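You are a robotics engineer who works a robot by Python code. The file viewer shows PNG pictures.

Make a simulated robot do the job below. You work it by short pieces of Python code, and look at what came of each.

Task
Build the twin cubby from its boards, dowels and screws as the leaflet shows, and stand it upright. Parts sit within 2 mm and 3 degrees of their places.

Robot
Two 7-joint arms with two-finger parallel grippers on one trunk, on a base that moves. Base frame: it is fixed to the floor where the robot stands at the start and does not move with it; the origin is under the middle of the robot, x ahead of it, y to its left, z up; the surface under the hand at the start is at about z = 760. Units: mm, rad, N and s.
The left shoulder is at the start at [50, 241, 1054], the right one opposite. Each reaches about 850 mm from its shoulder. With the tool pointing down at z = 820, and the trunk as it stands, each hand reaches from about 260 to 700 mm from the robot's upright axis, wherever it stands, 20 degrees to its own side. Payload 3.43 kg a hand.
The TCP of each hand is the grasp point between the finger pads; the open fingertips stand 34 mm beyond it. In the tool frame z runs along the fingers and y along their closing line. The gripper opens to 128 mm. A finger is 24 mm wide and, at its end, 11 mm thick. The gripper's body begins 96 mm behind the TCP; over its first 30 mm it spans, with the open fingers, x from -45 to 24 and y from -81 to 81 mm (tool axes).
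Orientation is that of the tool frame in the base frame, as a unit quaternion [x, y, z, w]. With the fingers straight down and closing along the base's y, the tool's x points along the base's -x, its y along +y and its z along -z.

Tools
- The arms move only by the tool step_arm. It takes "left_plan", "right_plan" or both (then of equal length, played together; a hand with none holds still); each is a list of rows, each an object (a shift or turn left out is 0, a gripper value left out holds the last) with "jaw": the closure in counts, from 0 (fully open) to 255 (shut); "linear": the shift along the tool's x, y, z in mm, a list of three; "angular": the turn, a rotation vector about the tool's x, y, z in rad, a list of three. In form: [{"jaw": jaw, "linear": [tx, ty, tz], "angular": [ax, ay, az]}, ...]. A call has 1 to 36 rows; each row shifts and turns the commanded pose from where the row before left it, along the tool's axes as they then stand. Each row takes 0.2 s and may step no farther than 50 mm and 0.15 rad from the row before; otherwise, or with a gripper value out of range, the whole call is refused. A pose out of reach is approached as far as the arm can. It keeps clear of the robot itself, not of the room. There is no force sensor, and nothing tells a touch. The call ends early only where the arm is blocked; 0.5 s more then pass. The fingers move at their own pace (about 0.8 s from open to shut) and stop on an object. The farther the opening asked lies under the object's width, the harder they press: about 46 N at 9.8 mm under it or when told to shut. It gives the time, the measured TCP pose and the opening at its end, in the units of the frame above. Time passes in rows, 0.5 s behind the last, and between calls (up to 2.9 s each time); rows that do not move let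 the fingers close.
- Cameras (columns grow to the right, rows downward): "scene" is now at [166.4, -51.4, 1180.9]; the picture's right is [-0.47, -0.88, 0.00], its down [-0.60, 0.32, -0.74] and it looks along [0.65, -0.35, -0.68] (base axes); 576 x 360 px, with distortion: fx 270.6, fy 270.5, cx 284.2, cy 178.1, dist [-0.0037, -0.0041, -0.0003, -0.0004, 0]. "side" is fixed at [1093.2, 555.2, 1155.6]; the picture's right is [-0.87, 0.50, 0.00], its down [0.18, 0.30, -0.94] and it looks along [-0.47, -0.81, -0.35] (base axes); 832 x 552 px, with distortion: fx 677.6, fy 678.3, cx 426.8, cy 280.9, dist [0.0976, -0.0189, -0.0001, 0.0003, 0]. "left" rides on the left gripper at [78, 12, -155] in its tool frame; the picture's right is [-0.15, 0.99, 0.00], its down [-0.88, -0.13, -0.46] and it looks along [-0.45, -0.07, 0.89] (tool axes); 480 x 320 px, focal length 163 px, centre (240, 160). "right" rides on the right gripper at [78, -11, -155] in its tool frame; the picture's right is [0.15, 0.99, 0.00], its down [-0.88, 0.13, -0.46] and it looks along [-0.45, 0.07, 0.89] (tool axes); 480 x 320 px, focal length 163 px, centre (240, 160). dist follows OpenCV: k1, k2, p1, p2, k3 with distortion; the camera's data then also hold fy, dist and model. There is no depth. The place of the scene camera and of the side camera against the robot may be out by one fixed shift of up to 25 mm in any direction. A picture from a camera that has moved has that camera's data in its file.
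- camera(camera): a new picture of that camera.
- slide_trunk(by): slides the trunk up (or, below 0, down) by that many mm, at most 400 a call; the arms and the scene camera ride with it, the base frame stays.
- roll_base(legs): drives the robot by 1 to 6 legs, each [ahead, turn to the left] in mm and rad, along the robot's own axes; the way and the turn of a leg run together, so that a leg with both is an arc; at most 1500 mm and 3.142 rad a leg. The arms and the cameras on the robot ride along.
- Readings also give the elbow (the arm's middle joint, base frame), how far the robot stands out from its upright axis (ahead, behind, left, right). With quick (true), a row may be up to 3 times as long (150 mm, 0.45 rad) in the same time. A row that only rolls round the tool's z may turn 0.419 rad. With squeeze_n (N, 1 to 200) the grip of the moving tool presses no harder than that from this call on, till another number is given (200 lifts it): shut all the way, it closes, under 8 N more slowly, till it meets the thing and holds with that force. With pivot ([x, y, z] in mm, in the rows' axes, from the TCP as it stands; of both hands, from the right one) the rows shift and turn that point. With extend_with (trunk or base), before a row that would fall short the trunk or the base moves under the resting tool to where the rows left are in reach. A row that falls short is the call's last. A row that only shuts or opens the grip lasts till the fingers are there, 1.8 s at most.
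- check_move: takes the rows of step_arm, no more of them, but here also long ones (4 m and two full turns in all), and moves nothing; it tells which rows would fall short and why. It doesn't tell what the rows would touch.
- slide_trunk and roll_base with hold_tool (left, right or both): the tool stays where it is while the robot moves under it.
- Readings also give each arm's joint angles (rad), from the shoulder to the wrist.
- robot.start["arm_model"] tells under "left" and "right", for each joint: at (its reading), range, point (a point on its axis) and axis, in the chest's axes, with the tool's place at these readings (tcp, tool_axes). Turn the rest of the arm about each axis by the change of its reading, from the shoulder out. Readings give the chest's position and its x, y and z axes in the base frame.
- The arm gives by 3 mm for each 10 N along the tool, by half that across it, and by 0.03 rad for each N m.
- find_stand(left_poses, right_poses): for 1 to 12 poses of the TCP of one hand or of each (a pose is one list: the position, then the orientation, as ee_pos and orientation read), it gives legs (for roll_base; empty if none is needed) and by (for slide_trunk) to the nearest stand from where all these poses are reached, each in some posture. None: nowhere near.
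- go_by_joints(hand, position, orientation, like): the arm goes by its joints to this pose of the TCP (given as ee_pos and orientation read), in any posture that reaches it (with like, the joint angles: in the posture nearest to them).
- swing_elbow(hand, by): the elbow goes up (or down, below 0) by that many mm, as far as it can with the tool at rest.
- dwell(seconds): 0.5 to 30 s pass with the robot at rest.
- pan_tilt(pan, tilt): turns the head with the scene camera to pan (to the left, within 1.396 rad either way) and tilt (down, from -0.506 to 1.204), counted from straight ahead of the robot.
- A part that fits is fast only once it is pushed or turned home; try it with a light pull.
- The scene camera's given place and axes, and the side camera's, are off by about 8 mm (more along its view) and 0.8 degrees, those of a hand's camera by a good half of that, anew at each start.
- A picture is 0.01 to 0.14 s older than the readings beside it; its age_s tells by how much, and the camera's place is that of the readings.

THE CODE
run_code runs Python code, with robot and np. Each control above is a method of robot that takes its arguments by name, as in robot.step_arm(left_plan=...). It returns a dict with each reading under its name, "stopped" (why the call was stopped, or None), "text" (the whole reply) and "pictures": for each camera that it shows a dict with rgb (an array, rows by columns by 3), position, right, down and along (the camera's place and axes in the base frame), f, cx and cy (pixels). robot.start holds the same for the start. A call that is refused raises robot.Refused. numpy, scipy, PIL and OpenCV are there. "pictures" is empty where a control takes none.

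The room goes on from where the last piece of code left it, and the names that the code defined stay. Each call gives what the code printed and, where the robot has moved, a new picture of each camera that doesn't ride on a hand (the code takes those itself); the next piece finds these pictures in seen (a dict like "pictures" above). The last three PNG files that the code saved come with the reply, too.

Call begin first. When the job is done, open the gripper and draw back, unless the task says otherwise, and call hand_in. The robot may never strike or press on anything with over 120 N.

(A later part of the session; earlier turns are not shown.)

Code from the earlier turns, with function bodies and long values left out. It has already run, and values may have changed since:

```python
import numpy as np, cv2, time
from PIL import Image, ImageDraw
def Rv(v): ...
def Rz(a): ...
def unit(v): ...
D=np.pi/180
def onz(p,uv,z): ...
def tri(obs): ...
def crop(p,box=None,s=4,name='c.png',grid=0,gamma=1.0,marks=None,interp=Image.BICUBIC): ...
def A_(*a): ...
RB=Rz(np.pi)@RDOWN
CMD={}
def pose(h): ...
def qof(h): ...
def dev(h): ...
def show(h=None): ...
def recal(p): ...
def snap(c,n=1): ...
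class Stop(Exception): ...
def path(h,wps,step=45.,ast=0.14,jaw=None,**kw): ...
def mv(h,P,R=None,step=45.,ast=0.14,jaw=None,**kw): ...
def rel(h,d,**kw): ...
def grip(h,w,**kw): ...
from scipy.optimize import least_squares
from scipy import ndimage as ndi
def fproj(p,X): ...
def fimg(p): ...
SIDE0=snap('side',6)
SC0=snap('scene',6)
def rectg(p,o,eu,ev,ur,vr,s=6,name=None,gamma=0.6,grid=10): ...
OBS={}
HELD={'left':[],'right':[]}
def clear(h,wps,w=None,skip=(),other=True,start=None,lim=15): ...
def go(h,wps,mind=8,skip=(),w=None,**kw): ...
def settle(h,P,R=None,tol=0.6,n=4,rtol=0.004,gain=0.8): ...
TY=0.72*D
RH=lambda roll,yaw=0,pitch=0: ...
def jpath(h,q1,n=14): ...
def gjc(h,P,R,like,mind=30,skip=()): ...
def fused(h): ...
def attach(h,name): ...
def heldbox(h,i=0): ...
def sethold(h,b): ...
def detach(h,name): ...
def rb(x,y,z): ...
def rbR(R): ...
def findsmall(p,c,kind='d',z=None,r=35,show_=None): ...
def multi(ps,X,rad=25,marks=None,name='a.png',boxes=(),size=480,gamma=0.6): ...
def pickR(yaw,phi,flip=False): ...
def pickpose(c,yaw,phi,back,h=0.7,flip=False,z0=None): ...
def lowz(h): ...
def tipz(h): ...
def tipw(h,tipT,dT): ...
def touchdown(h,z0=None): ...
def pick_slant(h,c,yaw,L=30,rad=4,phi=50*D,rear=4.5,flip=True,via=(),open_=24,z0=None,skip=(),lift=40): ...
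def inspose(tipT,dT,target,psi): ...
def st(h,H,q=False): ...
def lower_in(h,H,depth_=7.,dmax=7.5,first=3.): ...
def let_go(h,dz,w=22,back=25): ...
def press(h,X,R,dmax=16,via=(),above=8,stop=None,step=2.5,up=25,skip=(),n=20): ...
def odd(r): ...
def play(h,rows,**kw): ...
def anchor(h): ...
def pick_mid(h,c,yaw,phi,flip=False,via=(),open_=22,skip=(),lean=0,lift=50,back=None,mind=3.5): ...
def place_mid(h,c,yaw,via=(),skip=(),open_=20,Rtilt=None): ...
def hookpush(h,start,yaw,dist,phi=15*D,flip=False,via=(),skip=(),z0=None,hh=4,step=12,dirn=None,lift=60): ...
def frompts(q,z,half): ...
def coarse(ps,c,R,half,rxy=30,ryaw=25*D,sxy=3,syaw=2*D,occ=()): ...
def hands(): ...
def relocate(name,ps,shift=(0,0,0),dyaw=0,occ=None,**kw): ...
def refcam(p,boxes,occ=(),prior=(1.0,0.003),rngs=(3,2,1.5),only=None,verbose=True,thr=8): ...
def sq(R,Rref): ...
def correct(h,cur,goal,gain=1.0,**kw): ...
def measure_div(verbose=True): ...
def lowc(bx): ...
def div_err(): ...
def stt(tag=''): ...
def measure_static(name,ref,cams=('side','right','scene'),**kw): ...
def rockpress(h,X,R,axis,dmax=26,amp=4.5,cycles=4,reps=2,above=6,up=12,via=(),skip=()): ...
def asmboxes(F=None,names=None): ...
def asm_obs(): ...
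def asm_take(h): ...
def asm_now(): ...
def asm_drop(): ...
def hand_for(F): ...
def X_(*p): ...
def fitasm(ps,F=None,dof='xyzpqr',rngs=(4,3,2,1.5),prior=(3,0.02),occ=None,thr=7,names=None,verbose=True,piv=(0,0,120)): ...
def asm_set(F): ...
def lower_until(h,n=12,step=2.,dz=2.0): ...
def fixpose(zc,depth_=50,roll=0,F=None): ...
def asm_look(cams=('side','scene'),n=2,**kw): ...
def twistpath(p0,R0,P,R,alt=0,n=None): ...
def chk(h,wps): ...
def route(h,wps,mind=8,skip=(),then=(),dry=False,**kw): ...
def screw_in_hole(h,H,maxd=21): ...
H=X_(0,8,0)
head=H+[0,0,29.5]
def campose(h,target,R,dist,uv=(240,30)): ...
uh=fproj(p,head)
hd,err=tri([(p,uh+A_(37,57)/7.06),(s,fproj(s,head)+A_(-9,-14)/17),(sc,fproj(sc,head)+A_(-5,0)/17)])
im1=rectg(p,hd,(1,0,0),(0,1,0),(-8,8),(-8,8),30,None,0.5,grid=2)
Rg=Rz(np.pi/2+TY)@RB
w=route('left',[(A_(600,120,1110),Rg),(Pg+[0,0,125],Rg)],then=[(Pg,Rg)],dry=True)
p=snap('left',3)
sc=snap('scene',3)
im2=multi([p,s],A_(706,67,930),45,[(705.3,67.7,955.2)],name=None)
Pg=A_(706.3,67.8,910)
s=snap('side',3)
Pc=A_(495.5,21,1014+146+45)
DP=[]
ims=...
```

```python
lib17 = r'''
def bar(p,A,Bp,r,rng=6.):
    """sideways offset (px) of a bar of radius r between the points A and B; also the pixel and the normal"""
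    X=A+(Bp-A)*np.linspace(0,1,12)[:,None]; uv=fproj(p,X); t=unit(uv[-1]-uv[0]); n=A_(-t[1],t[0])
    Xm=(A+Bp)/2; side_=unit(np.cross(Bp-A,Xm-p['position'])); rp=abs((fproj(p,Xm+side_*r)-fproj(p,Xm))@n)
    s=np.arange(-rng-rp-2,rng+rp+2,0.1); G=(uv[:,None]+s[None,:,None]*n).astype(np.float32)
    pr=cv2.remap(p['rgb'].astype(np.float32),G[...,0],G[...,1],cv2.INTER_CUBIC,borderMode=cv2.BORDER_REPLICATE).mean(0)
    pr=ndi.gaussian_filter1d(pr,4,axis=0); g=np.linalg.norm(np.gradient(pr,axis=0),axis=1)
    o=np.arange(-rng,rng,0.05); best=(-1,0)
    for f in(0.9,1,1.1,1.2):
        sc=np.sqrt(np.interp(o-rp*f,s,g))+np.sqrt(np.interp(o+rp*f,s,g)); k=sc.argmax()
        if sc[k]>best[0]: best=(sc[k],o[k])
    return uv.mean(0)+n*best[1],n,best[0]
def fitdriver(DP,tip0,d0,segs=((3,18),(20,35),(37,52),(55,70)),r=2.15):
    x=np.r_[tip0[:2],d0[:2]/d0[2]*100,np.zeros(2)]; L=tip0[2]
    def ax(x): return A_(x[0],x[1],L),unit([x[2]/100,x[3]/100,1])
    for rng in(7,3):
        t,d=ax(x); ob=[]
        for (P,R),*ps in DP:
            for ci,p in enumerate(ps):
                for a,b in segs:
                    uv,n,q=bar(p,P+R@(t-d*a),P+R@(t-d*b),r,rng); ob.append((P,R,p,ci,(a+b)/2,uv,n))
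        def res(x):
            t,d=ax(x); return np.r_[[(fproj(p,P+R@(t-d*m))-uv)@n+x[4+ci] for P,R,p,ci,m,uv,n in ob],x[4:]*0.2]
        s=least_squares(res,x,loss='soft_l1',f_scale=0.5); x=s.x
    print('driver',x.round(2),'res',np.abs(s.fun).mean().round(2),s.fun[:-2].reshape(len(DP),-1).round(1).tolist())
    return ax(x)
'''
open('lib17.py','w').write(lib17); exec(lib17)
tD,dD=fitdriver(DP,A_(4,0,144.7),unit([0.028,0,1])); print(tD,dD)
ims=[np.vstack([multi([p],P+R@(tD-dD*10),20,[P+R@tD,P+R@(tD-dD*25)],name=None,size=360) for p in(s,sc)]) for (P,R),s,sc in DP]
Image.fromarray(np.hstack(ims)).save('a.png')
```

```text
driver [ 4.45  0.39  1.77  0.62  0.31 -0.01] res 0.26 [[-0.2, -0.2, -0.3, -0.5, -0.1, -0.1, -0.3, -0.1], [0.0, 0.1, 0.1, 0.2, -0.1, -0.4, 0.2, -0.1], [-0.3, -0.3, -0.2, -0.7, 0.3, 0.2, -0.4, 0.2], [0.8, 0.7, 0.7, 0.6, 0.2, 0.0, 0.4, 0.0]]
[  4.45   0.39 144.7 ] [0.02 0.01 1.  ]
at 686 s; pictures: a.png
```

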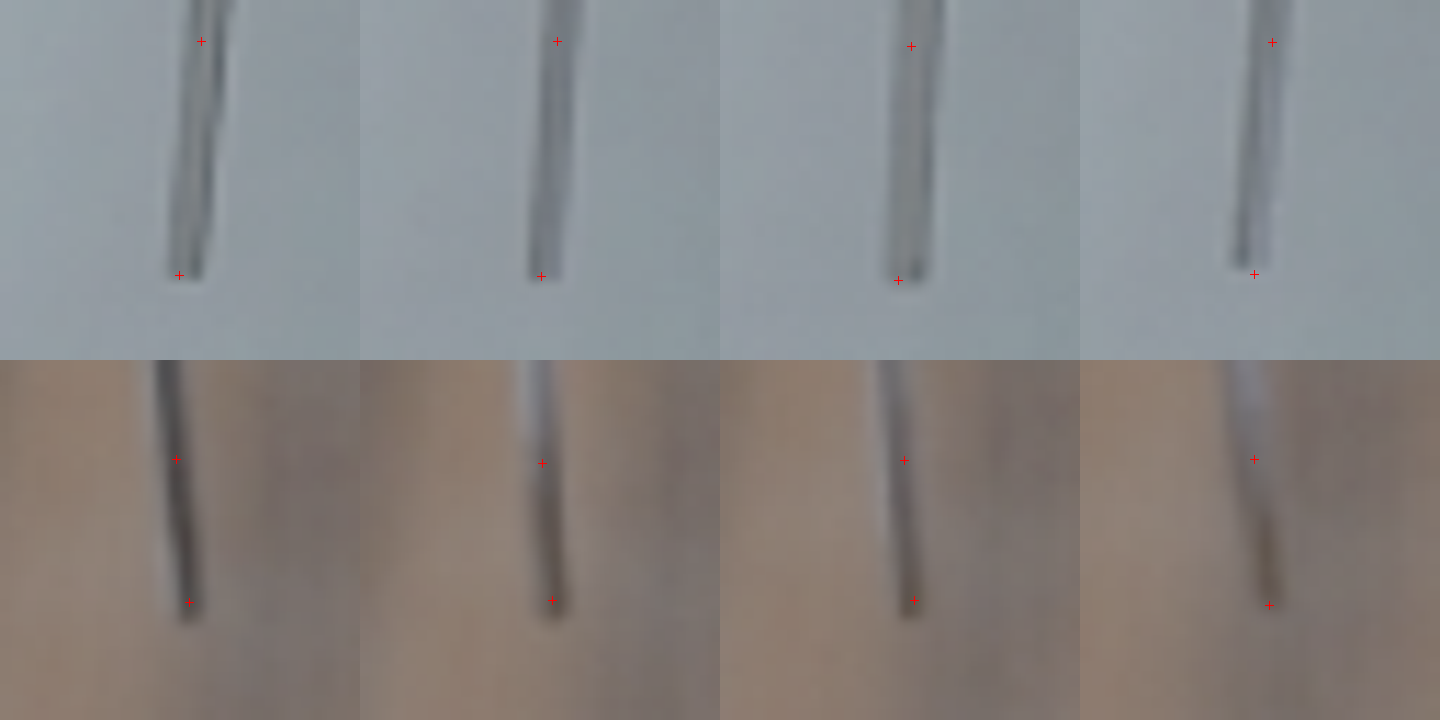

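```python
lib18 = r'''
DRV={}
def drvR(h,yaw):
    t,d=DRV[h]; ax=np.cross(d,[0,0,1]); return Rz(yaw)@RB@Rv(ax)
def drvpose(h,tip,yaw):
    R=drvR(h,yaw); return np.array(tip,float)-R@DRV[h][0],R
def dtip(h):
    P,R=pose(h); return P+R@DRV[h][0]
def ctip(h):
    P,R=CMD[h]; return P+R@DRV[h][0]
def dyaw(h,R=None):
    R=pose(h)[1] if R is None else R; return np.arctan2(R[1,0],R[0,0])
def seebar(ps,X,up,r,segs,rng=3.):
    """horizontal shift of an upright bar whose foot is predicted at X"""
    Aq=[];bq=[]
    for p in ps:
        for a,b in segs:
            uv,n,q=bar(p,X+up*a,X+up*b,r,rng); m=X+up*(a+b)/2; u0=fproj(p,m)
            Aq.append([(fproj(p,m+A_(1,0,0))-u0)@n,(fproj(p,m+A_(0,1,0))-u0)@n]); bq.append((uv-u0)@n)
    Aq=np.array(Aq); bq=np.array(bq)
    s=least_squares(lambda x:np.r_[Aq@x-bq,x*0.08],np.zeros(2),loss='soft_l1',f_scale=0.3)
    return X+A_(s.x[0],s.x[1],0)
def seetip(h,ps):
    P,R=pose(h); return seebar(ps,dtip(h),-(R@DRV[h][1]),2.15,((5,20),(22,37),(39,54)))
def two(n=2): return [snap('side',n),snap('scene',n)]
def spin(h,ang,dz=0,step=0.3,**kw):
    """turn about the driver's own axis (yaw, + is anticlockwise from above), sinking by dz"""
    t,d=DRV[h]; P,R=CMD[h]; n=max(1,int(np.ceil(abs(ang)/step)))
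    rows=[{'linear':[float(x) for x in d*dz/n],'angular':[float(x) for x in -d*ang/n]} for i in range(n)]
    wp=[]; tp=P+R@t; dw=R@d
    for i in range(1,n+1):
        Rn=R@Rv(-d*ang*i/n); wp.append((tp+dw*dz*i/n-Rn@t,Rn))
    return path(h,wp,**kw)
'''
open('lib18.py','w').write(lib18); exec(lib18)
DRV['left']=(tD,dD); h='left'
ps,F=asm_look(('side','scene','right')); H=X_(0,8,0)
ps=two(3); head=seebar(ps,H+[0,0,0],A_(0,0,1),3.5,((16,22),(21,27)))+[0,0,30.6]; print('head',head,head-H)
P,R=drvpose(h,head+[0,0,12],240*D); path(h,twistpath(*CMD[h],P,R)); settle(h,P,R,n=3,rtol=0.003); anchor(h); show(h)
for i in range(6):
    ps=two(); t=seetip(h,ps); e=t-head; print((t-dtip(h)).round(1),e.round(1))
    if np.hypot(*e[:2])<0.6 and e[2]<4: break
    rel(h,-e*[0.8,0.8,1]+[0,0,2.5],step=6)
multi(ps,head,16,[head,t],size=480);
```

```text
fitasm n [329, 208, 134] med 0.15 inl 0.97 dx [ 0.4 -0.3  2.3  0.3  0.4  0.2]
head [ 496.31   20.1  1014.22] [ 0.87 -1.01 30.6 ]
left p [ 497.    22.9 1170.8] x [-0.5  -0.86 -0.02] z [ 0.01  0.01 -1.  ] w 26.3 q [ 2.44  0.22 -2.    1.66  2.39 -1.39  2.22] elb [ 364.  290. 1445.] dev [0. 0. 0.] [0. 0. 0.]mrad
[0.1 0.3 0. ] [ 0.3  1.5 11.8]
[ 0.5 -1.3  0. ] [-0.7 -0.4  2.2]
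[ 0.5 -1.   0. ] [-0.6 -0.4  1.8]
[ 0.5 -0.1  0. ] [-0.3 -0.4  2.9]
at 693 s; pictures: scene, side, a.png
```

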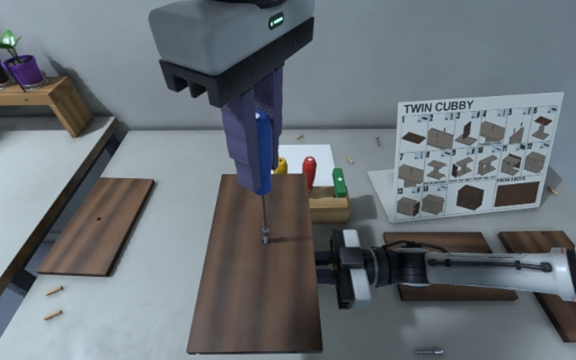

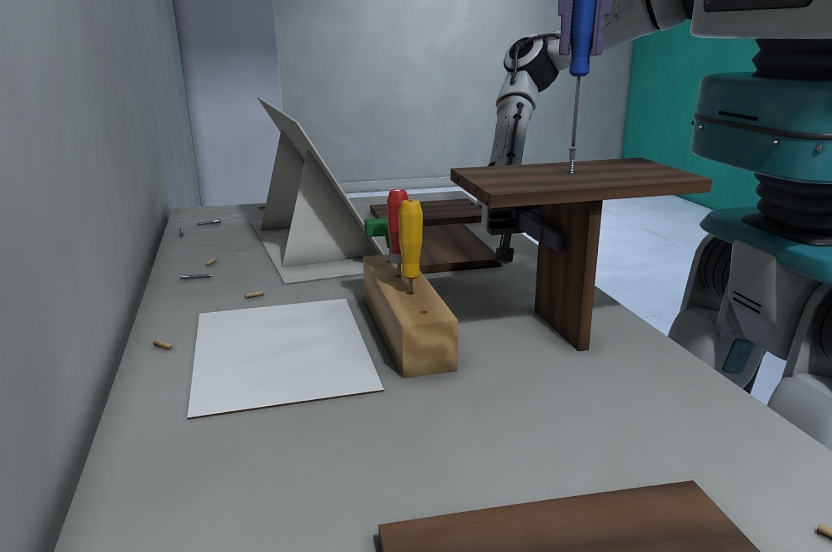

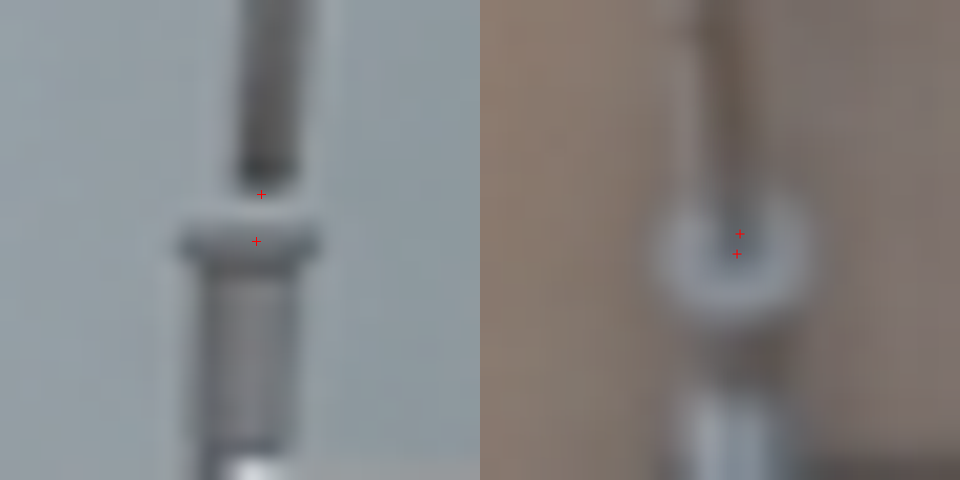

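```python
def sd_(tag=''):
    e=dtip(h)-head; dv=dtip(h)-ctip(h); print(tag,'tip-head',e.round(1),'dev',dv.round(1),(dev(h)[1]*1000).round(0)); return e,dv
rel(h,(0.8,0.2,0)); e,dv0=sd_()
for i in range(8):
    rel(h,(0,0,-1.5)); e,dv=sd_()
    if dv[2]-dv0[2]>3.5: break
ps=two(); t=seetip(h,ps); print(t-head); multi(ps,head,16,[head,t],size=480);
```

```text
tip-head [ 1.2 -0.9  2.2] dev [-0.7 -1.7 -1.2] [-0. -0. -0.]
 tip-head [1.8 0.1 1.1] dev [-0.  -0.7 -0.8] [-0. -0. -0.]
 tip-head [ 1.9 -1.9 -0.8] dev [ 0.1 -2.7 -1.2] [-2. -1. -0.]
 tip-head [ 2.  -2.1 -0.9] dev [ 0.1 -2.9  0.2] [-2. -1. -0.]
 tip-head [ 1.8  1.1 -0.5] dev [-0.1  0.3  2.1] [ 2. -3. -2.]
 tip-head [ 1.9  1.1 -0.5] dev [0.1 0.3 3.6] [ 2. -3. -2.]
[ 1.08 -1.21 -0.48]
at 697 s; pictures: scene, side, a.png
```

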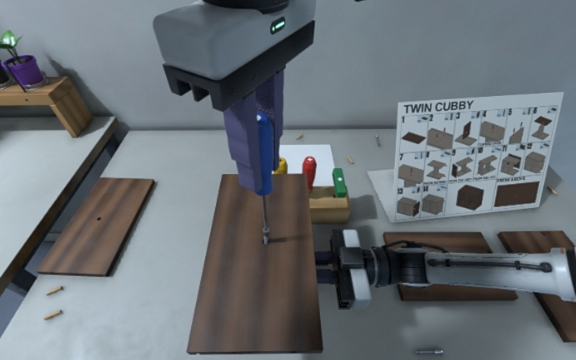

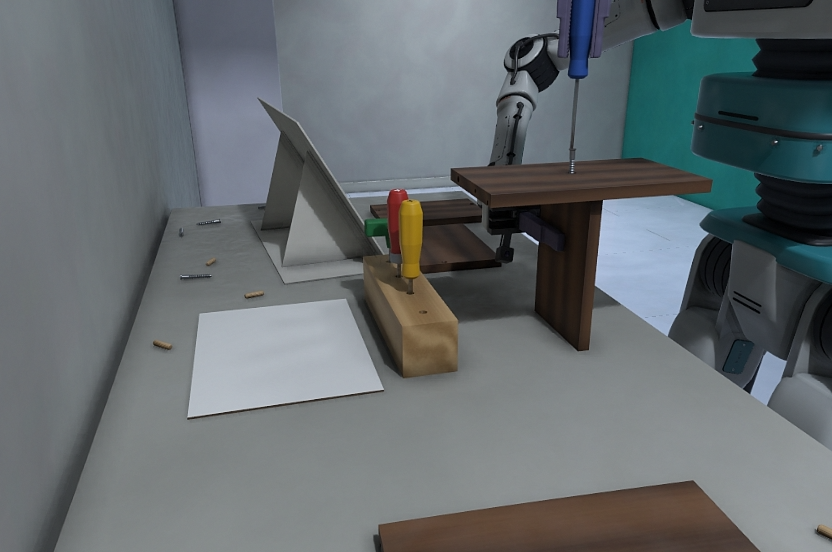

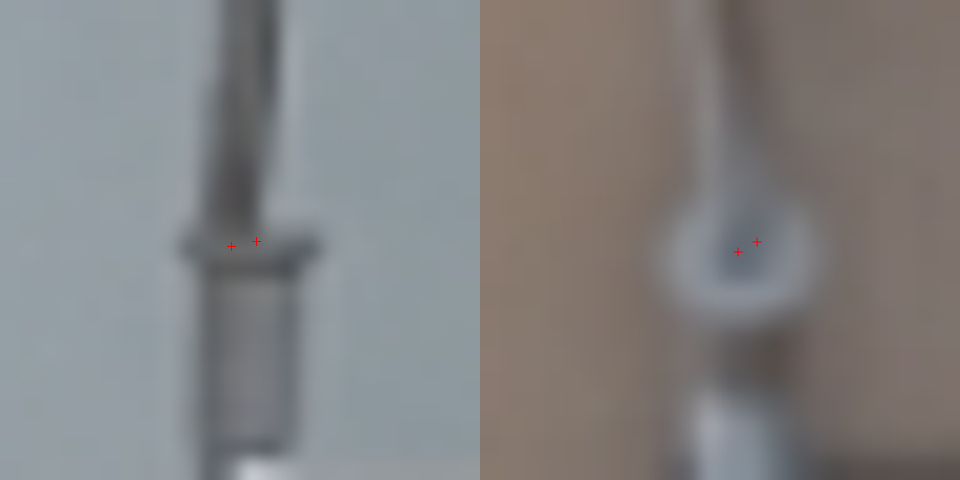

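```python
rel(h,(0,0,2)); sd_()
for d in[(-0.8,0.3),(-0.8,0.3),(-0.8,0.3)]:
    rel(h,(*d,0)); e,dv=sd_('slide')
    if e[2]<-2: break
ps=two(); t=seetip(h,ps); print(t-head); im1=multi(ps,head,16,[head,t],size=360,name=None)
if e[2]>-2:
    for a in(0.25,-0.5,0.25):
        spin(h,a,step=0.13); e,dv=sd_('twist')
        if e[2]<-2: break
ps=two(); t=seetip(h,ps); print(t-head); im2=multi(ps,head,16,[head,t],size=360,name=None)
Image.fromarray(np.hstack([im1,im2])).save('a.png')
```

```text
tip-head [ 1.9  1.  -0.5] dev [0.1 0.2 1.6] [ 4. -2. -2.]
slide tip-head [ 2.5 -0.1  1.2] dev [ 1.4 -1.2  3.3] [-2. -4. -0.]
slide tip-head [ 0.6 -0.6  0.4] dev [ 0.4 -2.   2.5] [-4. -5. -0.]
slide tip-head [ 0.6 -0.3  0.4] dev [ 1.1 -2.   2.5] [-2. -4. -0.]
[0.73 0.06 0.42]
twist tip-head [1.4 0.4 0.4] dev [ 2.  -1.3  2.5] [-1. -2.  2.]
twist tip-head [-0.4  1.  -2.5] dev [ 0.2 -0.7 -0.4] [ 0. -0.  3.]
[-1.65  0.65 -2.48]
at 701 s; pictures: scene, side, a.png
```

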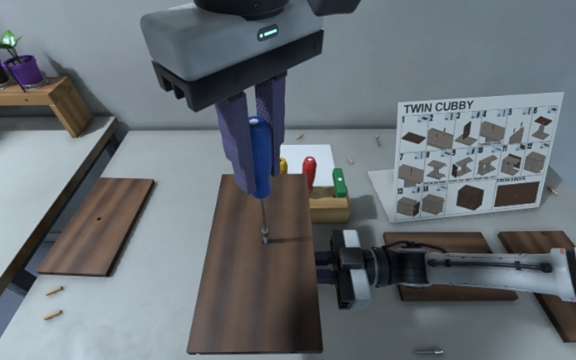

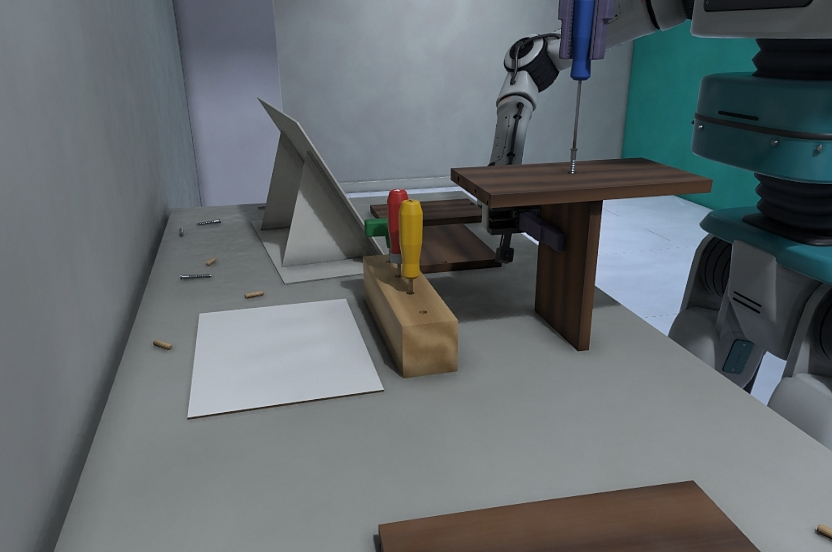

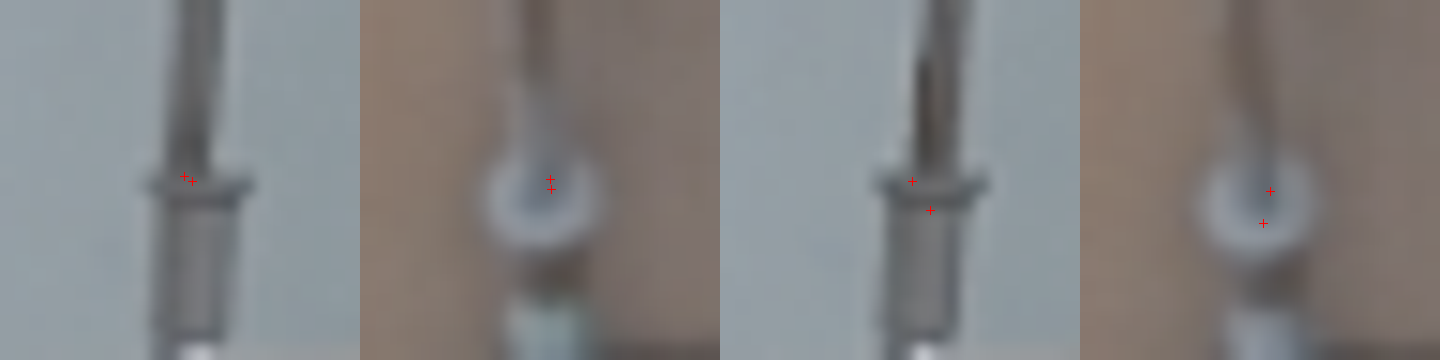

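```python
for i in range(6):
    rel(h,(0,0,-1.5)); e,dv=sd_('press')
    if dv[2]>4.5: break
s0=snap('side',3)
for k in range(5):
    spin(h,-57*D,dz=0.45,step=0.2); e,dv=sd_('turn q7 %.2f'%qof(h)[6])
    if qof(h)[6]<-2.0: break
print(dyaw(h)/D,qof(h))
ps=two(3); multi([s0]+ps,H+[0,0,18],22,[head,H],size=480);
```

```text
press tip-head [-0.   0.4 -2.7] dev [ 0.5 -1.3  0.9] [-4. -0. -3.]
press tip-head [-0.   0.8 -2.7] dev [ 0.5 -0.9  2.4] [-1. -1. -3.]
press tip-head [ 0.2  0.3 -2.6] dev [ 0.7 -1.4  4. ] [-3. -2. -3.]
press tip-head [-0.8  0.2 -2.1] dev [-0.2 -1.5  6. ] [-2. -4. -3.]
turn q7 1.12 tip-head [-0.8  0.  -3.3] dev [-0.2 -1.7  5.2] [-5. -4.  6.]
turn q7 0.19 tip-head [-0.7 -0.2 -2.3] dev [-0.1 -1.9  6.7] [-6. -1.  4.]
turn q7 -0.75 tip-head [-0.1  0.5 -5. ] dev [ 0.4 -1.2  4.4] [-6. -4.  5.]
turn q7 -1.71 tip-head [-1.8  1.4 -4.2] dev [-1.3 -0.3  5.7] [-8. -5.  6.]
turn q7 -2.71 tip-head [ 0.2  0.3 -4.4] dev [ 0.8 -1.4  5.9] [-2. -2.  7.]
-59.10347622458745 [ 1.91  0.29 -1.41  1.69  1.93 -1.79 -2.71]
at 716 s; pictures: scene, side, a.png
```

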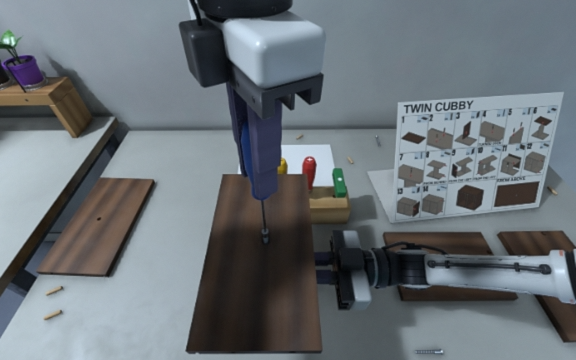

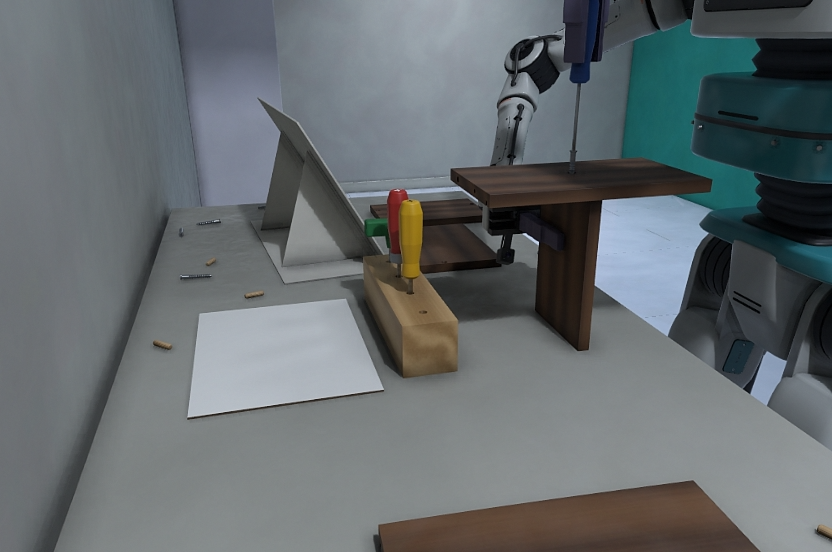

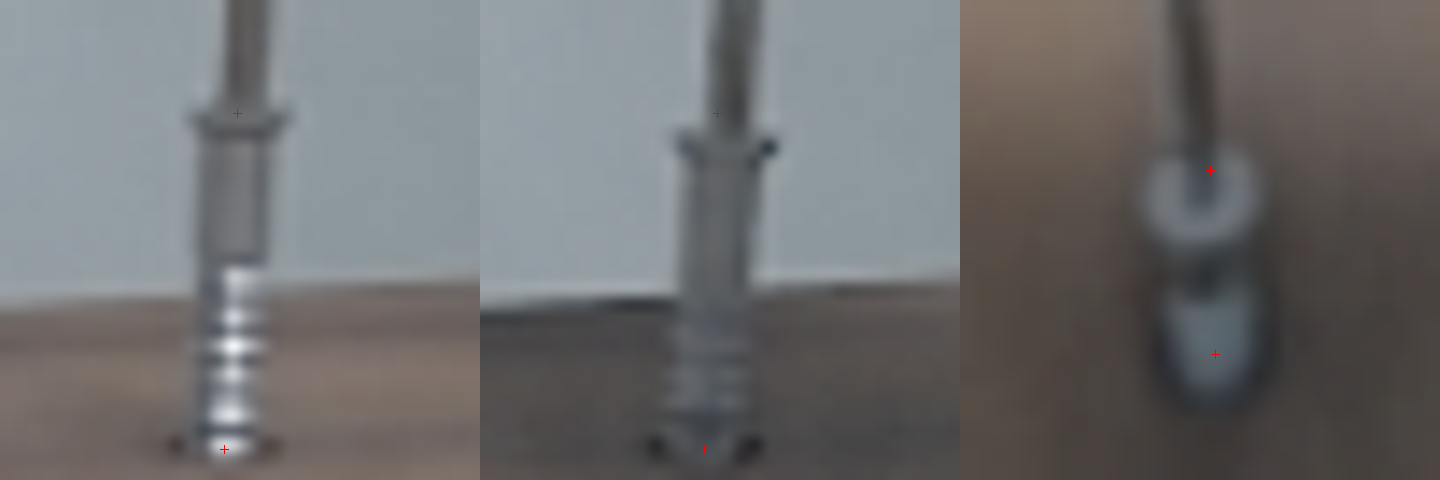

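```python
lib19 = r'''
def blueness(p):
    if 'bl' not in p:
        im=cv2.GaussianBlur(p['rgb'].astype(np.float32),(0,0),0.5); p['bl']=(im[...,2]-im[...,0])
    return p['bl']
HEND=[90.]
def seez(h,p,raw=False):
    """height of the driver's tip from the lower end of the blue handle"""
    P,R=pose(h); t=dtip(h); up=-(R@DRV[h][1]); s=np.arange(HEND[0]-9,HEND[0]+9,0.1)
    sd=unit(np.cross(up,t-p['position'])); pr=0
    for o in(-4.5,-3.5,3.5,4.5):
        uv=fproj(p,t+up*s[:,None]+sd*o).astype(np.float32)
        pr=pr+cv2.remap(blueness(p),uv[None,:,0],uv[None,:,1],cv2.INTER_CUBIC,borderMode=cv2.BORDER_REPLICATE)[0]/4
    lo,hi=np.median(pr[:30]),np.median(pr[-30:])
    if hi-lo<15 or fproj(p,t+up*s[-1])[1]<0: return t[2] if not raw else np.nan
    k=np.sum(pr<(lo+hi)/2); sm=s[0]+0.1*k
    return sm if raw else t[2]+sm-HEND[0]
def tipZ(h): return seez(h,snap('side'))
def engage(h,SC,log):
    """SC: xy (socket as the cameras see the bit), zh (head height), zs (seated tip height = zh-2.6)"""
    for i in range(5):
        ps=two(1); t=seetip(h,ps); t[2]=seez(h,ps[0]); e=t-A_(*SC['xy'],SC['zh'])
        if np.hypot(*e[:2])<0.6 and e[2]<3.5: break
        rel(h,-e*[0.75,0.75,1]+[0,0,2.],step=6)
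    off=ctip(h)[2]-t[2]
    def setz(z): rel(h,(0,0,z+off-ctip(h)[2]),step=2.5)
    setz(SC['zh']-3.6); z=tipZ(h)-SC['zh']; log.append('e%s z%.1f'%(e[:2].round(1),z)); c0=ctip(h)
    k=0; tw=0
    while z>-1.5 and k<14:
        if k in(0,4,8,11):
            ps=two(1); e=seetip(h,ps)[:2]-SC['xy']; d=-e*1.2 if np.hypot(*e)>0.4 else np.zeros(2)
        else:
            a=k*2.4; d=c0[:2]+(0.9+0.13*k)*A_(np.cos(a),np.sin(a))-ctip(h)[:2]
        if k==0: c0=c0+A_(*d,0)
        if np.hypot(*d)>0.05: rel(h,(*d,0))
        z=tipZ(h)-SC['zh']
        if z>-1.5:
            a=0.3 if tw<=0 else -0.3
            a=a if tw==0 else 2*a
            spin(h,a,step=0.15); tw+=a; z=tipZ(h)-SC['zh']
        k+=1
    log.append('tries %d z%.1f'%(k,z)); SC['off']=off
    return z<=-1.5,z
def stroke(h,SC,log,qend=-2.55,pre=5.,seg=1.3,maxang=5.4,tmax=0.03):
    sg=1 if h=='left' else -1
    rel(h,(0,0,SC['zh']-2.6-pre+SC['off']-ctip(h)[2]),step=2.5); ps=two(1); z0=seez(h,ps[0]); t=seetip(h,ps)
    r0=dev(h)[1][2]; tot=0; tq=[]
    while tot<maxang-0.05:
        room=sg*qof(h)[6]-qend
        if room<0.12: break
        a=min(seg,room,maxang-tot)
        lat=(dtip(h)-ctip(h))[:2]
        if np.hypot(*lat)>2.5: rel(h,(*(lat*0.5),0))
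        spin(h,-a,dz=a*SC.get('pitch',2.8)/6.283,step=0.25); tot+=a; tq.append(round(dev(h)[1][2]*1000))
        if dev(h)[1][2]>tmax: break
    z1=tipZ(h); log.append('turn %.0f sink %.1f tq %s'%(tot/D,z0-z1,tq))
    return tot,z0,z1,t
def unseat(h,SC,zs,back=None):
    spin(h,min(0.12,max(0.04,dev(h)[1][2]+0.03)),step=0.1)
    rel(h,(0,0,zs+2.6+5+SC['off']-ctip(h)[2]),step=4)
def rewind(h,SC,qstart=2.65):
    sg=1 if h=='left' else -1
    n=int((qstart-sg*qof(h)[6])/(1.03*np.pi/3)); y=dyaw(h,CMD[h][1])
    t=ctip(h); spin(h,n*np.pi/3,step=0.4); return n
'''
open('lib19.py','w').write(lib19); exec(lib19)
print([round(seez(h,p_,True),2) for p_ in (ps[0],snap('side'),snap('side'))])
zz=[]
for (P,R),s_,sc_ in DP:
    _p=pose; pose=lambda hh,P=P,R=R:(P,R); zz.append(seez(h,s_,True)); pose=_p
print(zz); HEND[0]=float(np.mean(zz))
zs=tipZ(h); t=seetip(h,ps); print(zs-head[2],t-head)
SC=dict(xy=t[:2].copy(),zh=zs+2.6,off=-1.0)
def cycle(n=1,**kw):
    global zs
    for i in range(n):
        log=[]; unseat(h,SC,zs); rewind(h,SC)
        ok,z=engage(h,SC,log)
        if not ok: print(log); raise Stop('not seated')
        tot,z0,zs,t=stroke(h,SC,log,**kw); SC['zh']=zs+2.6; SC['xy']=SC['xy']*0.4+t[:2]*0.6
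        print(log,'head %.1f'%(SC['zh']-H[2]),SC['xy'].round(1))
cycle(2)
ps=two(2); multi(ps,H+[0,0,18],22,[head,H],size=480);
```

```text
[np.float64(85.2), np.float64(85.1), np.float64(85.1)]
[np.float64(86.2), np.float64(88.5), np.float64(86.1), np.float64(89.5)]
-6.771610077814785 [-0.97  0.58 -4.37]
['e[0.1 0.2] z-1.6', 'tries 0 z-1.6', 'turn 233 sink 3.1 tq [9, 11, 6, 5]'] head 24.2 [495.9  20.5]
['e[-0.2 -0.2] z0.9', 'tries 2 z-2.2', 'turn 222 sink 2.0 tq [6, 1, 5]'] head 22.6 [495.5  20.7]
at 765 s; pictures: scene, side, a.png
```

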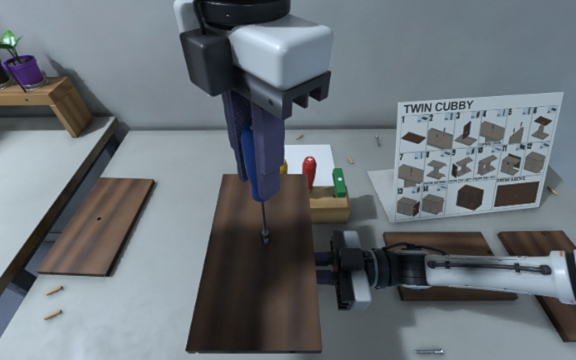

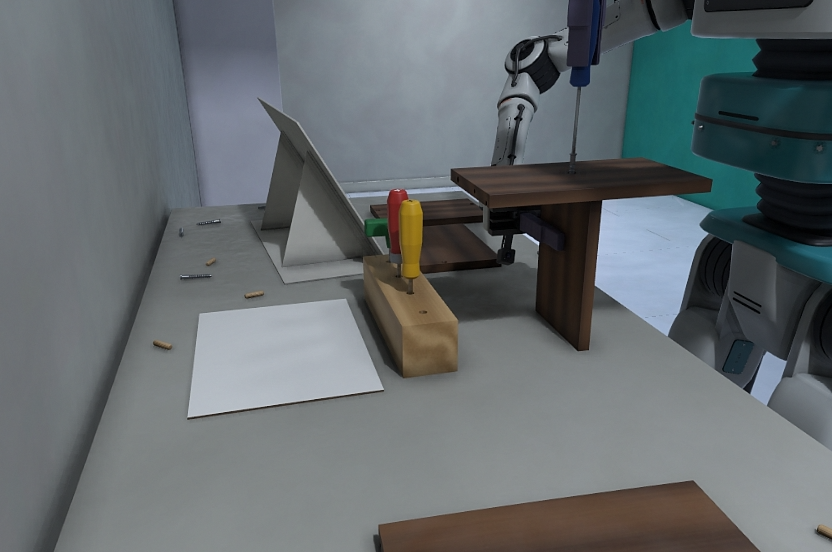

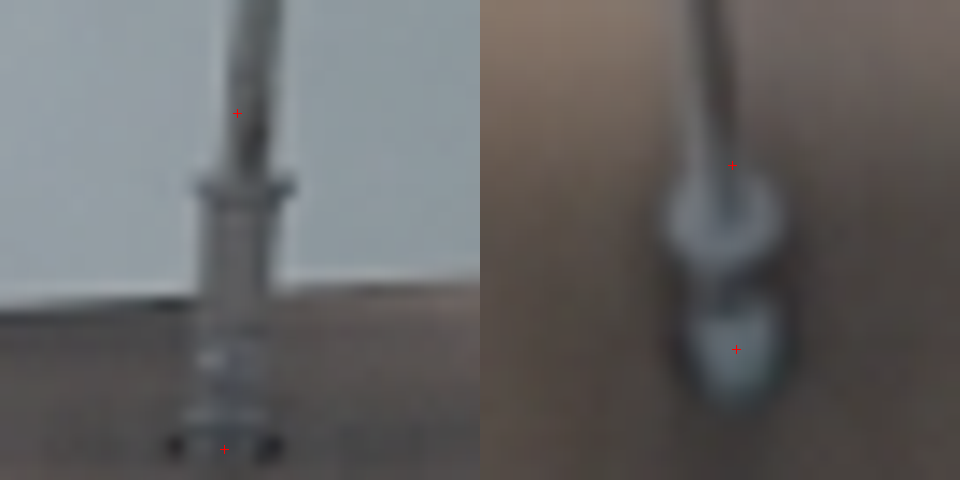

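```python
ims=[]
for (P,R),s_ in [(d[0],d[1]) for d in DP]+[(pose(h),ps[0])]:
    X=P+R@(tD-dD*88); ims.append(multi([s_],X,18,[X],name=None,size=280,gamma=0.8))
    up=-(R@dD); t=P+R@tD; ss=np.arange(80,98,1.5); sd=unit(np.cross(up,t-s_['position']))
    uv=fproj(s_,t+up*ss[:,None]+sd*4).astype(np.float32); print(cv2.remap(blueness(s_),uv[None,:,0],uv[None,:,1],cv2.INTER_CUBIC)[0].round(0))
Image.fromarray(np.hstack(ims)).save('a.png')
```

```text
[12. 12. 13. 16. 25. 35. 41. 43. 44. 45. 44. 44.]
[13. 12. 11. 15. 27. 39. 49. 65. 78. 81. 82. 81.]
[12. 11. 11. 15. 27. 39. 47. 55. 57. 51. 46. 44.]
[14. 13. 11. 12. 19. 30. 42. 56. 72. 80. 81. 81.]
[17. 17. 18. 21. 28. 37. 40. 39. 38. 38. 37. 36.]
at 765 s; pictures: a.png
```

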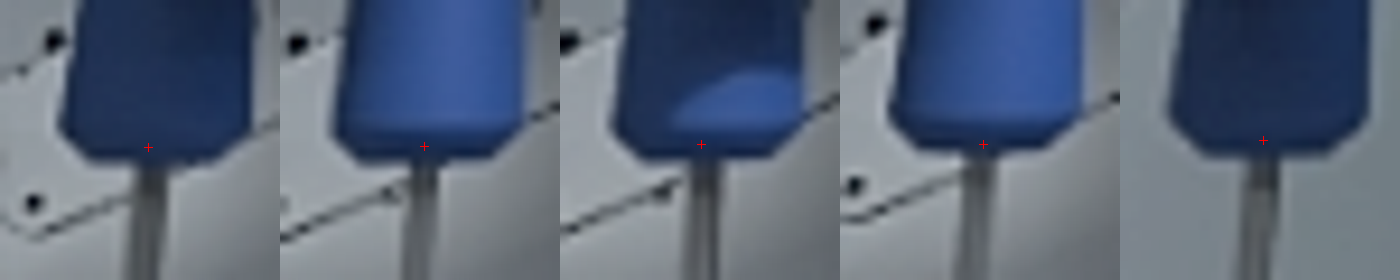

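```python
lib20 = r'''
def seez(h,p,raw=False):
    P,R=pose(h); t=dtip(h); up=-(R@DRV[h][1]); s=np.arange(78,95,0.1)
    sd=unit(np.cross(up,t-p['position'])); pr=0; im=fimg(p)
    if fproj(p,t+up*s[-1])[1]<1: return t[2] if not raw else np.nan
    for o in(-5,-4.2,4.2,5):
        uv=fproj(p,t+up*s[:,None]+sd*o).astype(np.float32)
        pr=pr+cv2.remap(im,uv[None,:,0],uv[None,:,1],cv2.INTER_CUBIC,borderMode=cv2.BORDER_REPLICATE)[0]/4
    nb=(pr[:,2]-pr[:,0])/(pr[:,2]+pr[:,0]+10); lo,hi=np.median(nb[:30]),np.median(nb[-40:])
    if hi-lo<0.12: return t[2] if not raw else np.nan
    k=int(np.sum(nb<(lo+hi)/2)); r=pr[:,0]; a,b=r[max(0,k-35):max(1,k-25)].mean(),r[min(len(r)-1,k+18):k+28].mean()
    if a-b>35:
        seg=r[max(0,k-25):k+18]; k=max(0,k-25)+np.clip((seg-b)/(a-b),0,1).sum()
    else: k-=5
    sm=s[0]+0.1*k
    return sm if raw else t[2]+sm-HEND[0]
'''
open('lib20.py','w').write(lib20); exec(lib20)
zz=[]
for (P,R),s_,sc_ in DP:
    _p=pose; pose=lambda hh,P=P,R=R:(P,R); zz.append(seez(h,s_,True)); pose=_p
print(np.round(zz,2),seez(h,ps[0],True)); HEND[0]=float(np.mean(zz))
zs=tipZ(h); print('head by handle',zs+2.6-H[2]); SC['zh']=zs+2.6
lib19=lib19.replace("qstart=2.65","qstart=2.85"); exec(lib19.replace("HEND=[90.]","").replace("def seez(","def seez_old("))
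cycle(4)
ps=two(2); multi(ps,H+[0,0,10],22,[A_(*SC['xy'],SC['zh']),H],size=480);
```

```text
[85.79 86.1  86.17 87.09] 86.025710105896
head by handle 23.676278459895457
['e[0.3 0.2] z-2.6', 'tries 0 z-2.6', 'turn 245 sink 1.9 tq [3, 7, 5, 6]'] head 21.8 [495.5  20.7]
['e[-0.2  0.2] z-2.6', 'tries 0 z-2.6', 'turn 242 sink 2.0 tq [7, 5, 6, 8]'] head 19.6 [495.4  20.7]
['e[-0.5 -0.1] z-2.4', 'tries 0 z-2.4', 'turn 242 sink 1.9 tq [5, 6, 2, 3]'] head 17.6 [495.4  20.6]
['e[ 0.8 -1.2] z-2.6', 'tries 0 z-2.6', 'turn 242 sink 1.9 tq [1, 2, -2, 4]'] head 15.6 [495.5  20.4]
at 863 s; pictures: scene, side, a.png
```

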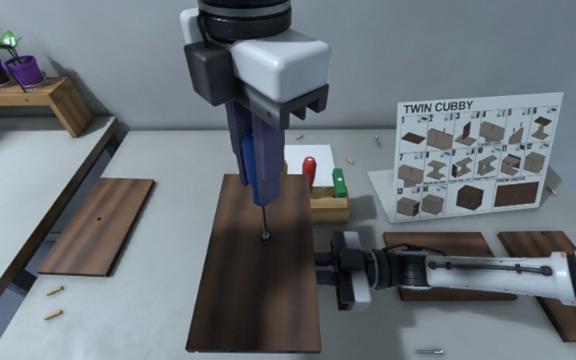

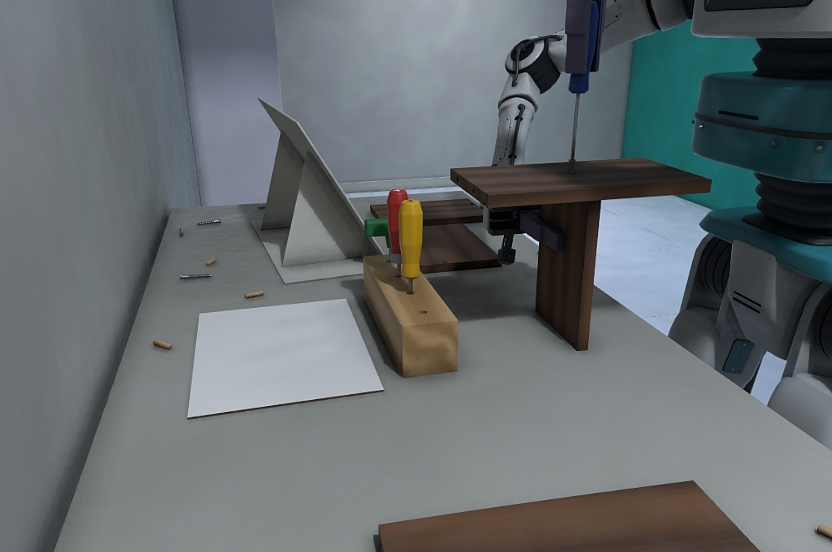

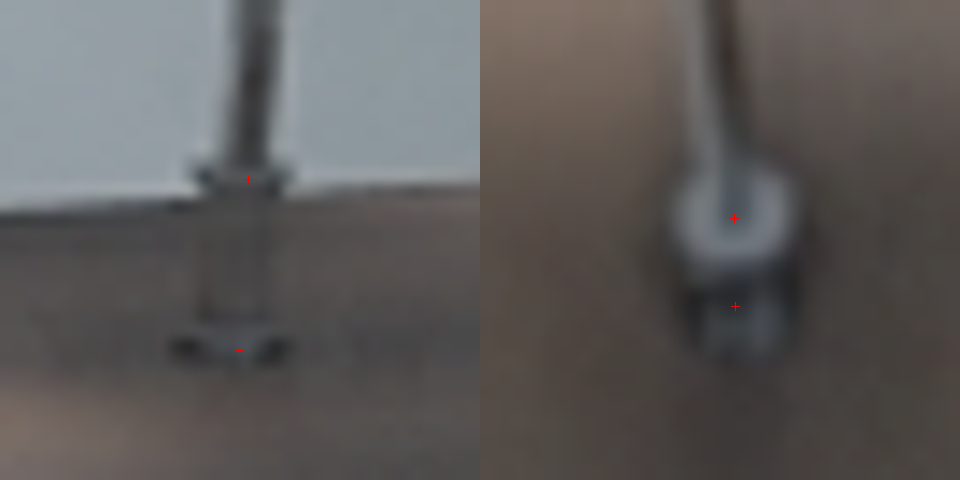

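```python
t0=time.time()
while SC['zh']-H[2]>4.0: cycle(1)
print(time.time()-t0); show()
ps=two(3); multi(ps,H+[0,0,5],18,[A_(*SC['xy'],SC['zh']),H],size=480);
```

```text
['e[0.1 0.4] z-2.5', 'tries 0 z-2.5', 'turn 242 sink 2.0 tq [-2, -3, -4, -5]'] head 13.6 [495.8  20.3]
['e[ 0.1 -0.1] z0.1', 'tries 2 z-2.6', 'turn 223 sink 1.6 tq [-5, -3, -4]'] head 11.7 [495.7  20.5]
['e[-0.2 -0.1] z-2.7', 'tries 0 z-2.7', 'turn 245 sink 1.7 tq [-9, -4, -8, -2]'] head 9.7 [495.6  20.3]
['e[-0.  -0.2] z-2.4', 'tries 0 z-2.4', 'turn 242 sink 1.8 tq [-8, -4, -6, -1]'] head 7.6 [495.7  20.3]
['e[0.4 0.2] z-2.7', 'tries 0 z-2.7', 'turn 242 sink 1.9 tq [-9, -9, -2, -2]'] head 5.6 [495.9  20.3]
['e[0.6 0.2] z-2.6', 'tries 0 z-2.6', 'turn 243 sink 1.7 tq [-7, -7, -4, -4]'] head 3.7 [496.  20.]
360.6102337837219
left p [ 491.1   19.9 1129.1] x [ 0.64 -0.77 -0.01] z [ 0.01  0.02 -1.  ] w 26.4 q [ 1.9   0.3  -1.47  1.74  1.91 -1.73 -2.52] elb [ 448.  307. 1319.] dev [ -3.1  -0.2 -11.7] [  1. -15.  -4.]mrad
right p [496.2  -2.2 893.5] x [ 0.01  0.01 -1.  ] z [0.02 1.   0.01] w 15.8 q [ 1.07  0.69 -1.97  1.52  0.44  0.83  0.49] elb [ 370. -429. 1092.] dev [-0.3 -1.4  1.6] [ 18.  -5. -25.]mrad
t 1008.4 base [108.37  -0.78  -0.01] chestz 1218.1 stopped None
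at 1008 s; pictures: scene, side, a.png
```

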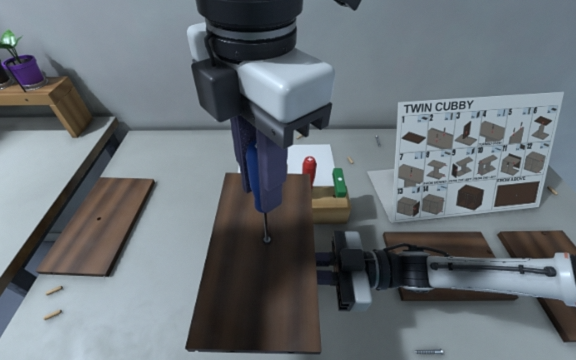

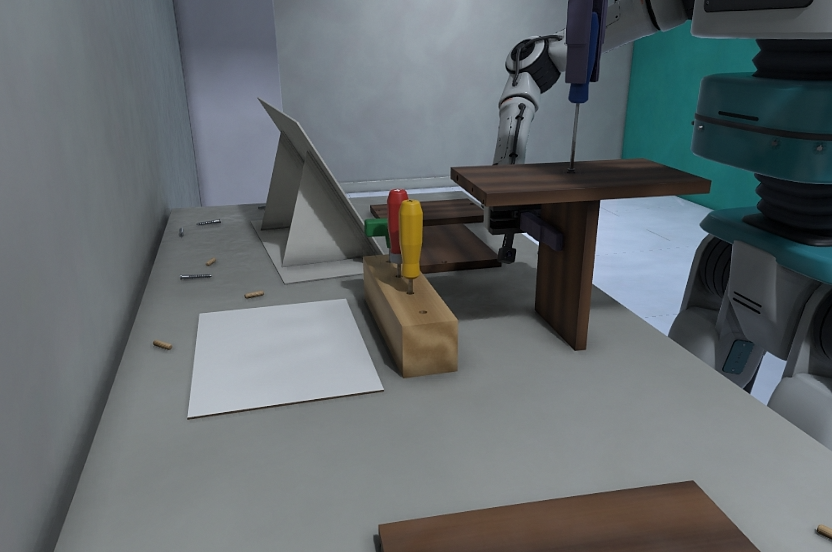

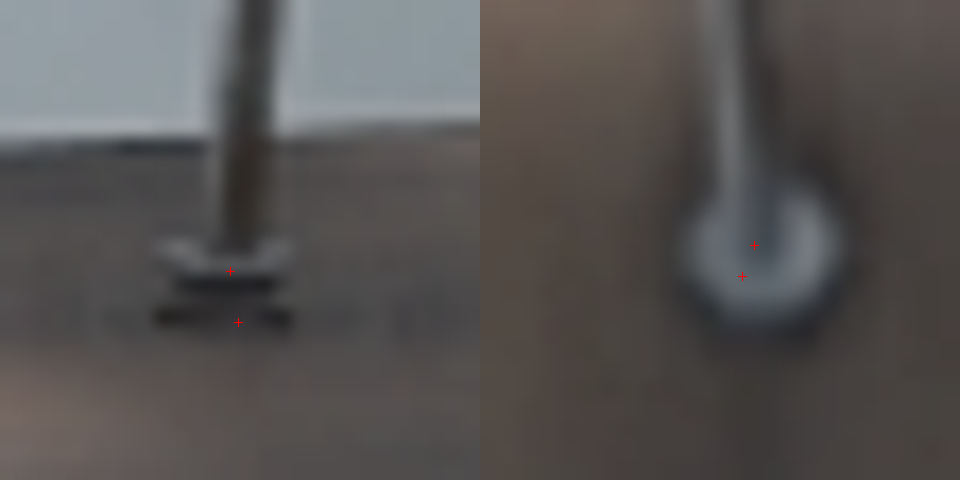

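```python
lib21 = r'''
def level(h):
    anchor(h); P,R=CMD[h]; t,d=DRV[h]; v=np.cross(R@d,[0,0,-1])
    if np.linalg.norm(v)>0.005:
        Rn=Rv(v*0.8)@R; mv(h,P+R@t-Rn@t,Rn); anchor(h)
def finish(h,SC,log,seg=0.45,qend=-2.55,pre=6.,tmax=0.034,other=None):
    sg=1 if h=='left' else -1
    rel(h,(0,0,SC['zh']-2.6-pre+SC['off']-ctip(h)[2]),step=2.5); z0=tipZ(h); z=z0; tot=0; rec=[]; done=False; zz=[z0]
    while sg*qof(h)[6]-qend>0.2:
        spin(h,-seg,dz=seg*3/6.283 if len(zz)<2 or zz[-2]-zz[-1]>0.1 else 0,step=0.15); tot+=seg; z=tipZ(h); zz.append(z); tq=dev(h)[1][2]
        rec.append((round(z-z0,2),round(tq*1000))+((round(dev(other)[1][2]*1000),) if other else ()))
        if tq>tmax or (len(zz)>4 and zz[-4]-zz[-1]<0.15): done=True; break
    log.append(str(np.array(rec).tolist())); return z,done
def cycle1(h,SC,fin=False,**kw):
    log=[]; unseat(h,SC,SC['zh']-2.6); rewind(h,SC); level(h)
    ok,z=engage(h,SC,log)
    if not ok: print(log); raise Stop('not seated')
    done=False
    if fin: zs,done=finish(h,SC,log,**kw)
    else: tot,z0,zs,t=stroke(h,SC,log,**kw); SC['xy']=SC['xy']*0.4+t[:2]*0.6
    SC['zh']=zs+2.6; print(log,'head %.1f'%(SC['zh']-SC['H'][2]),SC['xy'].round(1)); return done
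'''
open('lib21.py','w').write(lib21); exec(lib21)
SC['H']=H
cycle1(h,SC); cycle1(h,SC,True,other='right')
ps=two(3); multi(ps,H+[0,0,5],18,[A_(*SC['xy'],SC['zh']),H],size=480)
```

```text
['e[-0.5 -0.3] z0.1', 'tries 2 z-2.0', 'turn 74 sink 0.7 tq [35]'] head 3.4 [496.3  20.4]
['e[0.2 0.4] z-2.2', 'tries 0 z-2.2', '[[-0.32, 40.0, -21.0]]'] head 2.7 [496.3  20.4]
at 1040 s; pictures: scene, side, a.png
```

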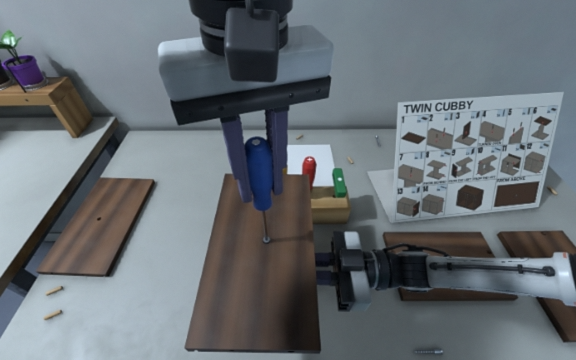

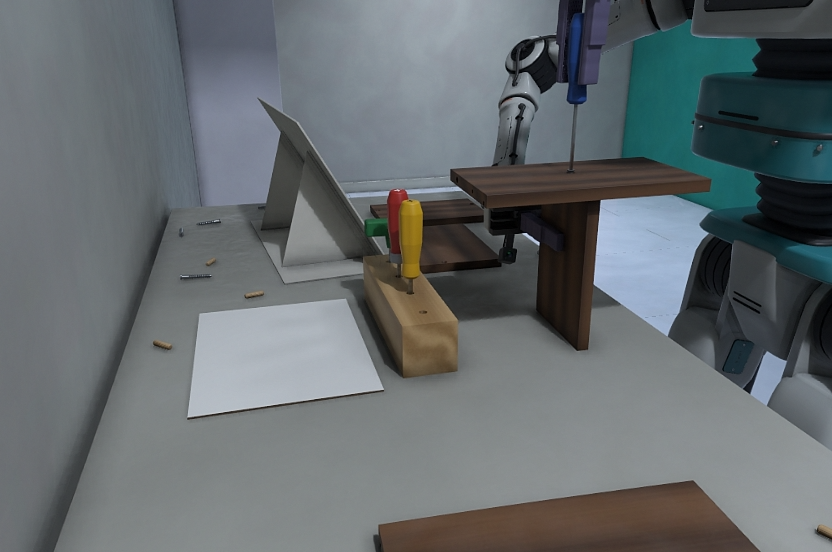

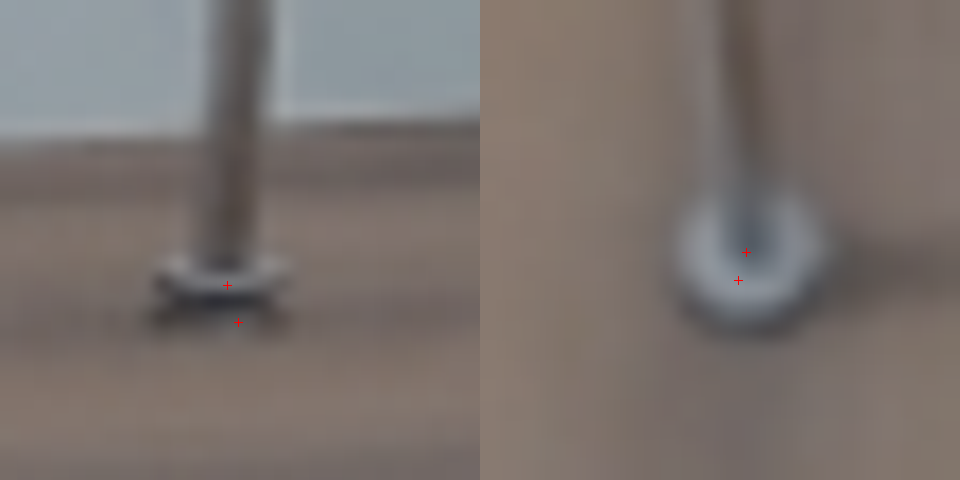

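```python
log=[]; zs,done=finish(h,SC,log,tmax=0.065,other='right',pre=7); SC['zh']=zs+2.6; print(log,done,SC['zh']-H[2]); show()
ps=two(3); multi(ps,H+[0,0,5],18,[A_(*SC['xy'],SC['zh']),H],size=480);
```

```text
['[[-0.49, 43.0, -20.0], [-0.7, 40.0, -20.0], [-0.84, 36.0, -15.0], [-0.91, 40.0, -18.0], [-1.33, 38.0, -16.0], [-1.53, 35.0, -21.0], [-1.55, 31.0, -23.0], [-1.89, 36.0, -20.0], [-1.92, 37.0, -21.0], [-2.22, 35.0, -22.0]]'] False 0.4117207294416403
left p [ 495.3   22.3 1127.1] x [ 0.5  -0.86 -0.01] z [-0.01  0.01 -1.  ] w 26.4 q [ 1.84  0.3  -1.42  1.73  1.87 -1.77 -2.7 ] elb [ 453.  310. 1303.] dev [-0.4 -0.5  6.7] [-2. -2. 35.]mrad
right p [496.2  -1.2 892.3] x [-0.01  0.01 -1.  ] z [0.01 1.   0.01] w 15.8 q [ 1.07  0.68 -1.98  1.52  0.44  0.83  0.5 ] elb [ 375. -427. 1090.] dev [-0.3 -0.5  0.4] [ 19.   9. -22.]mrad
t 1056.8 base [108.37  -0.78  -0.01] chestz 1218.8 stopped None
at 1057 s; pictures: scene, side, a.png
```

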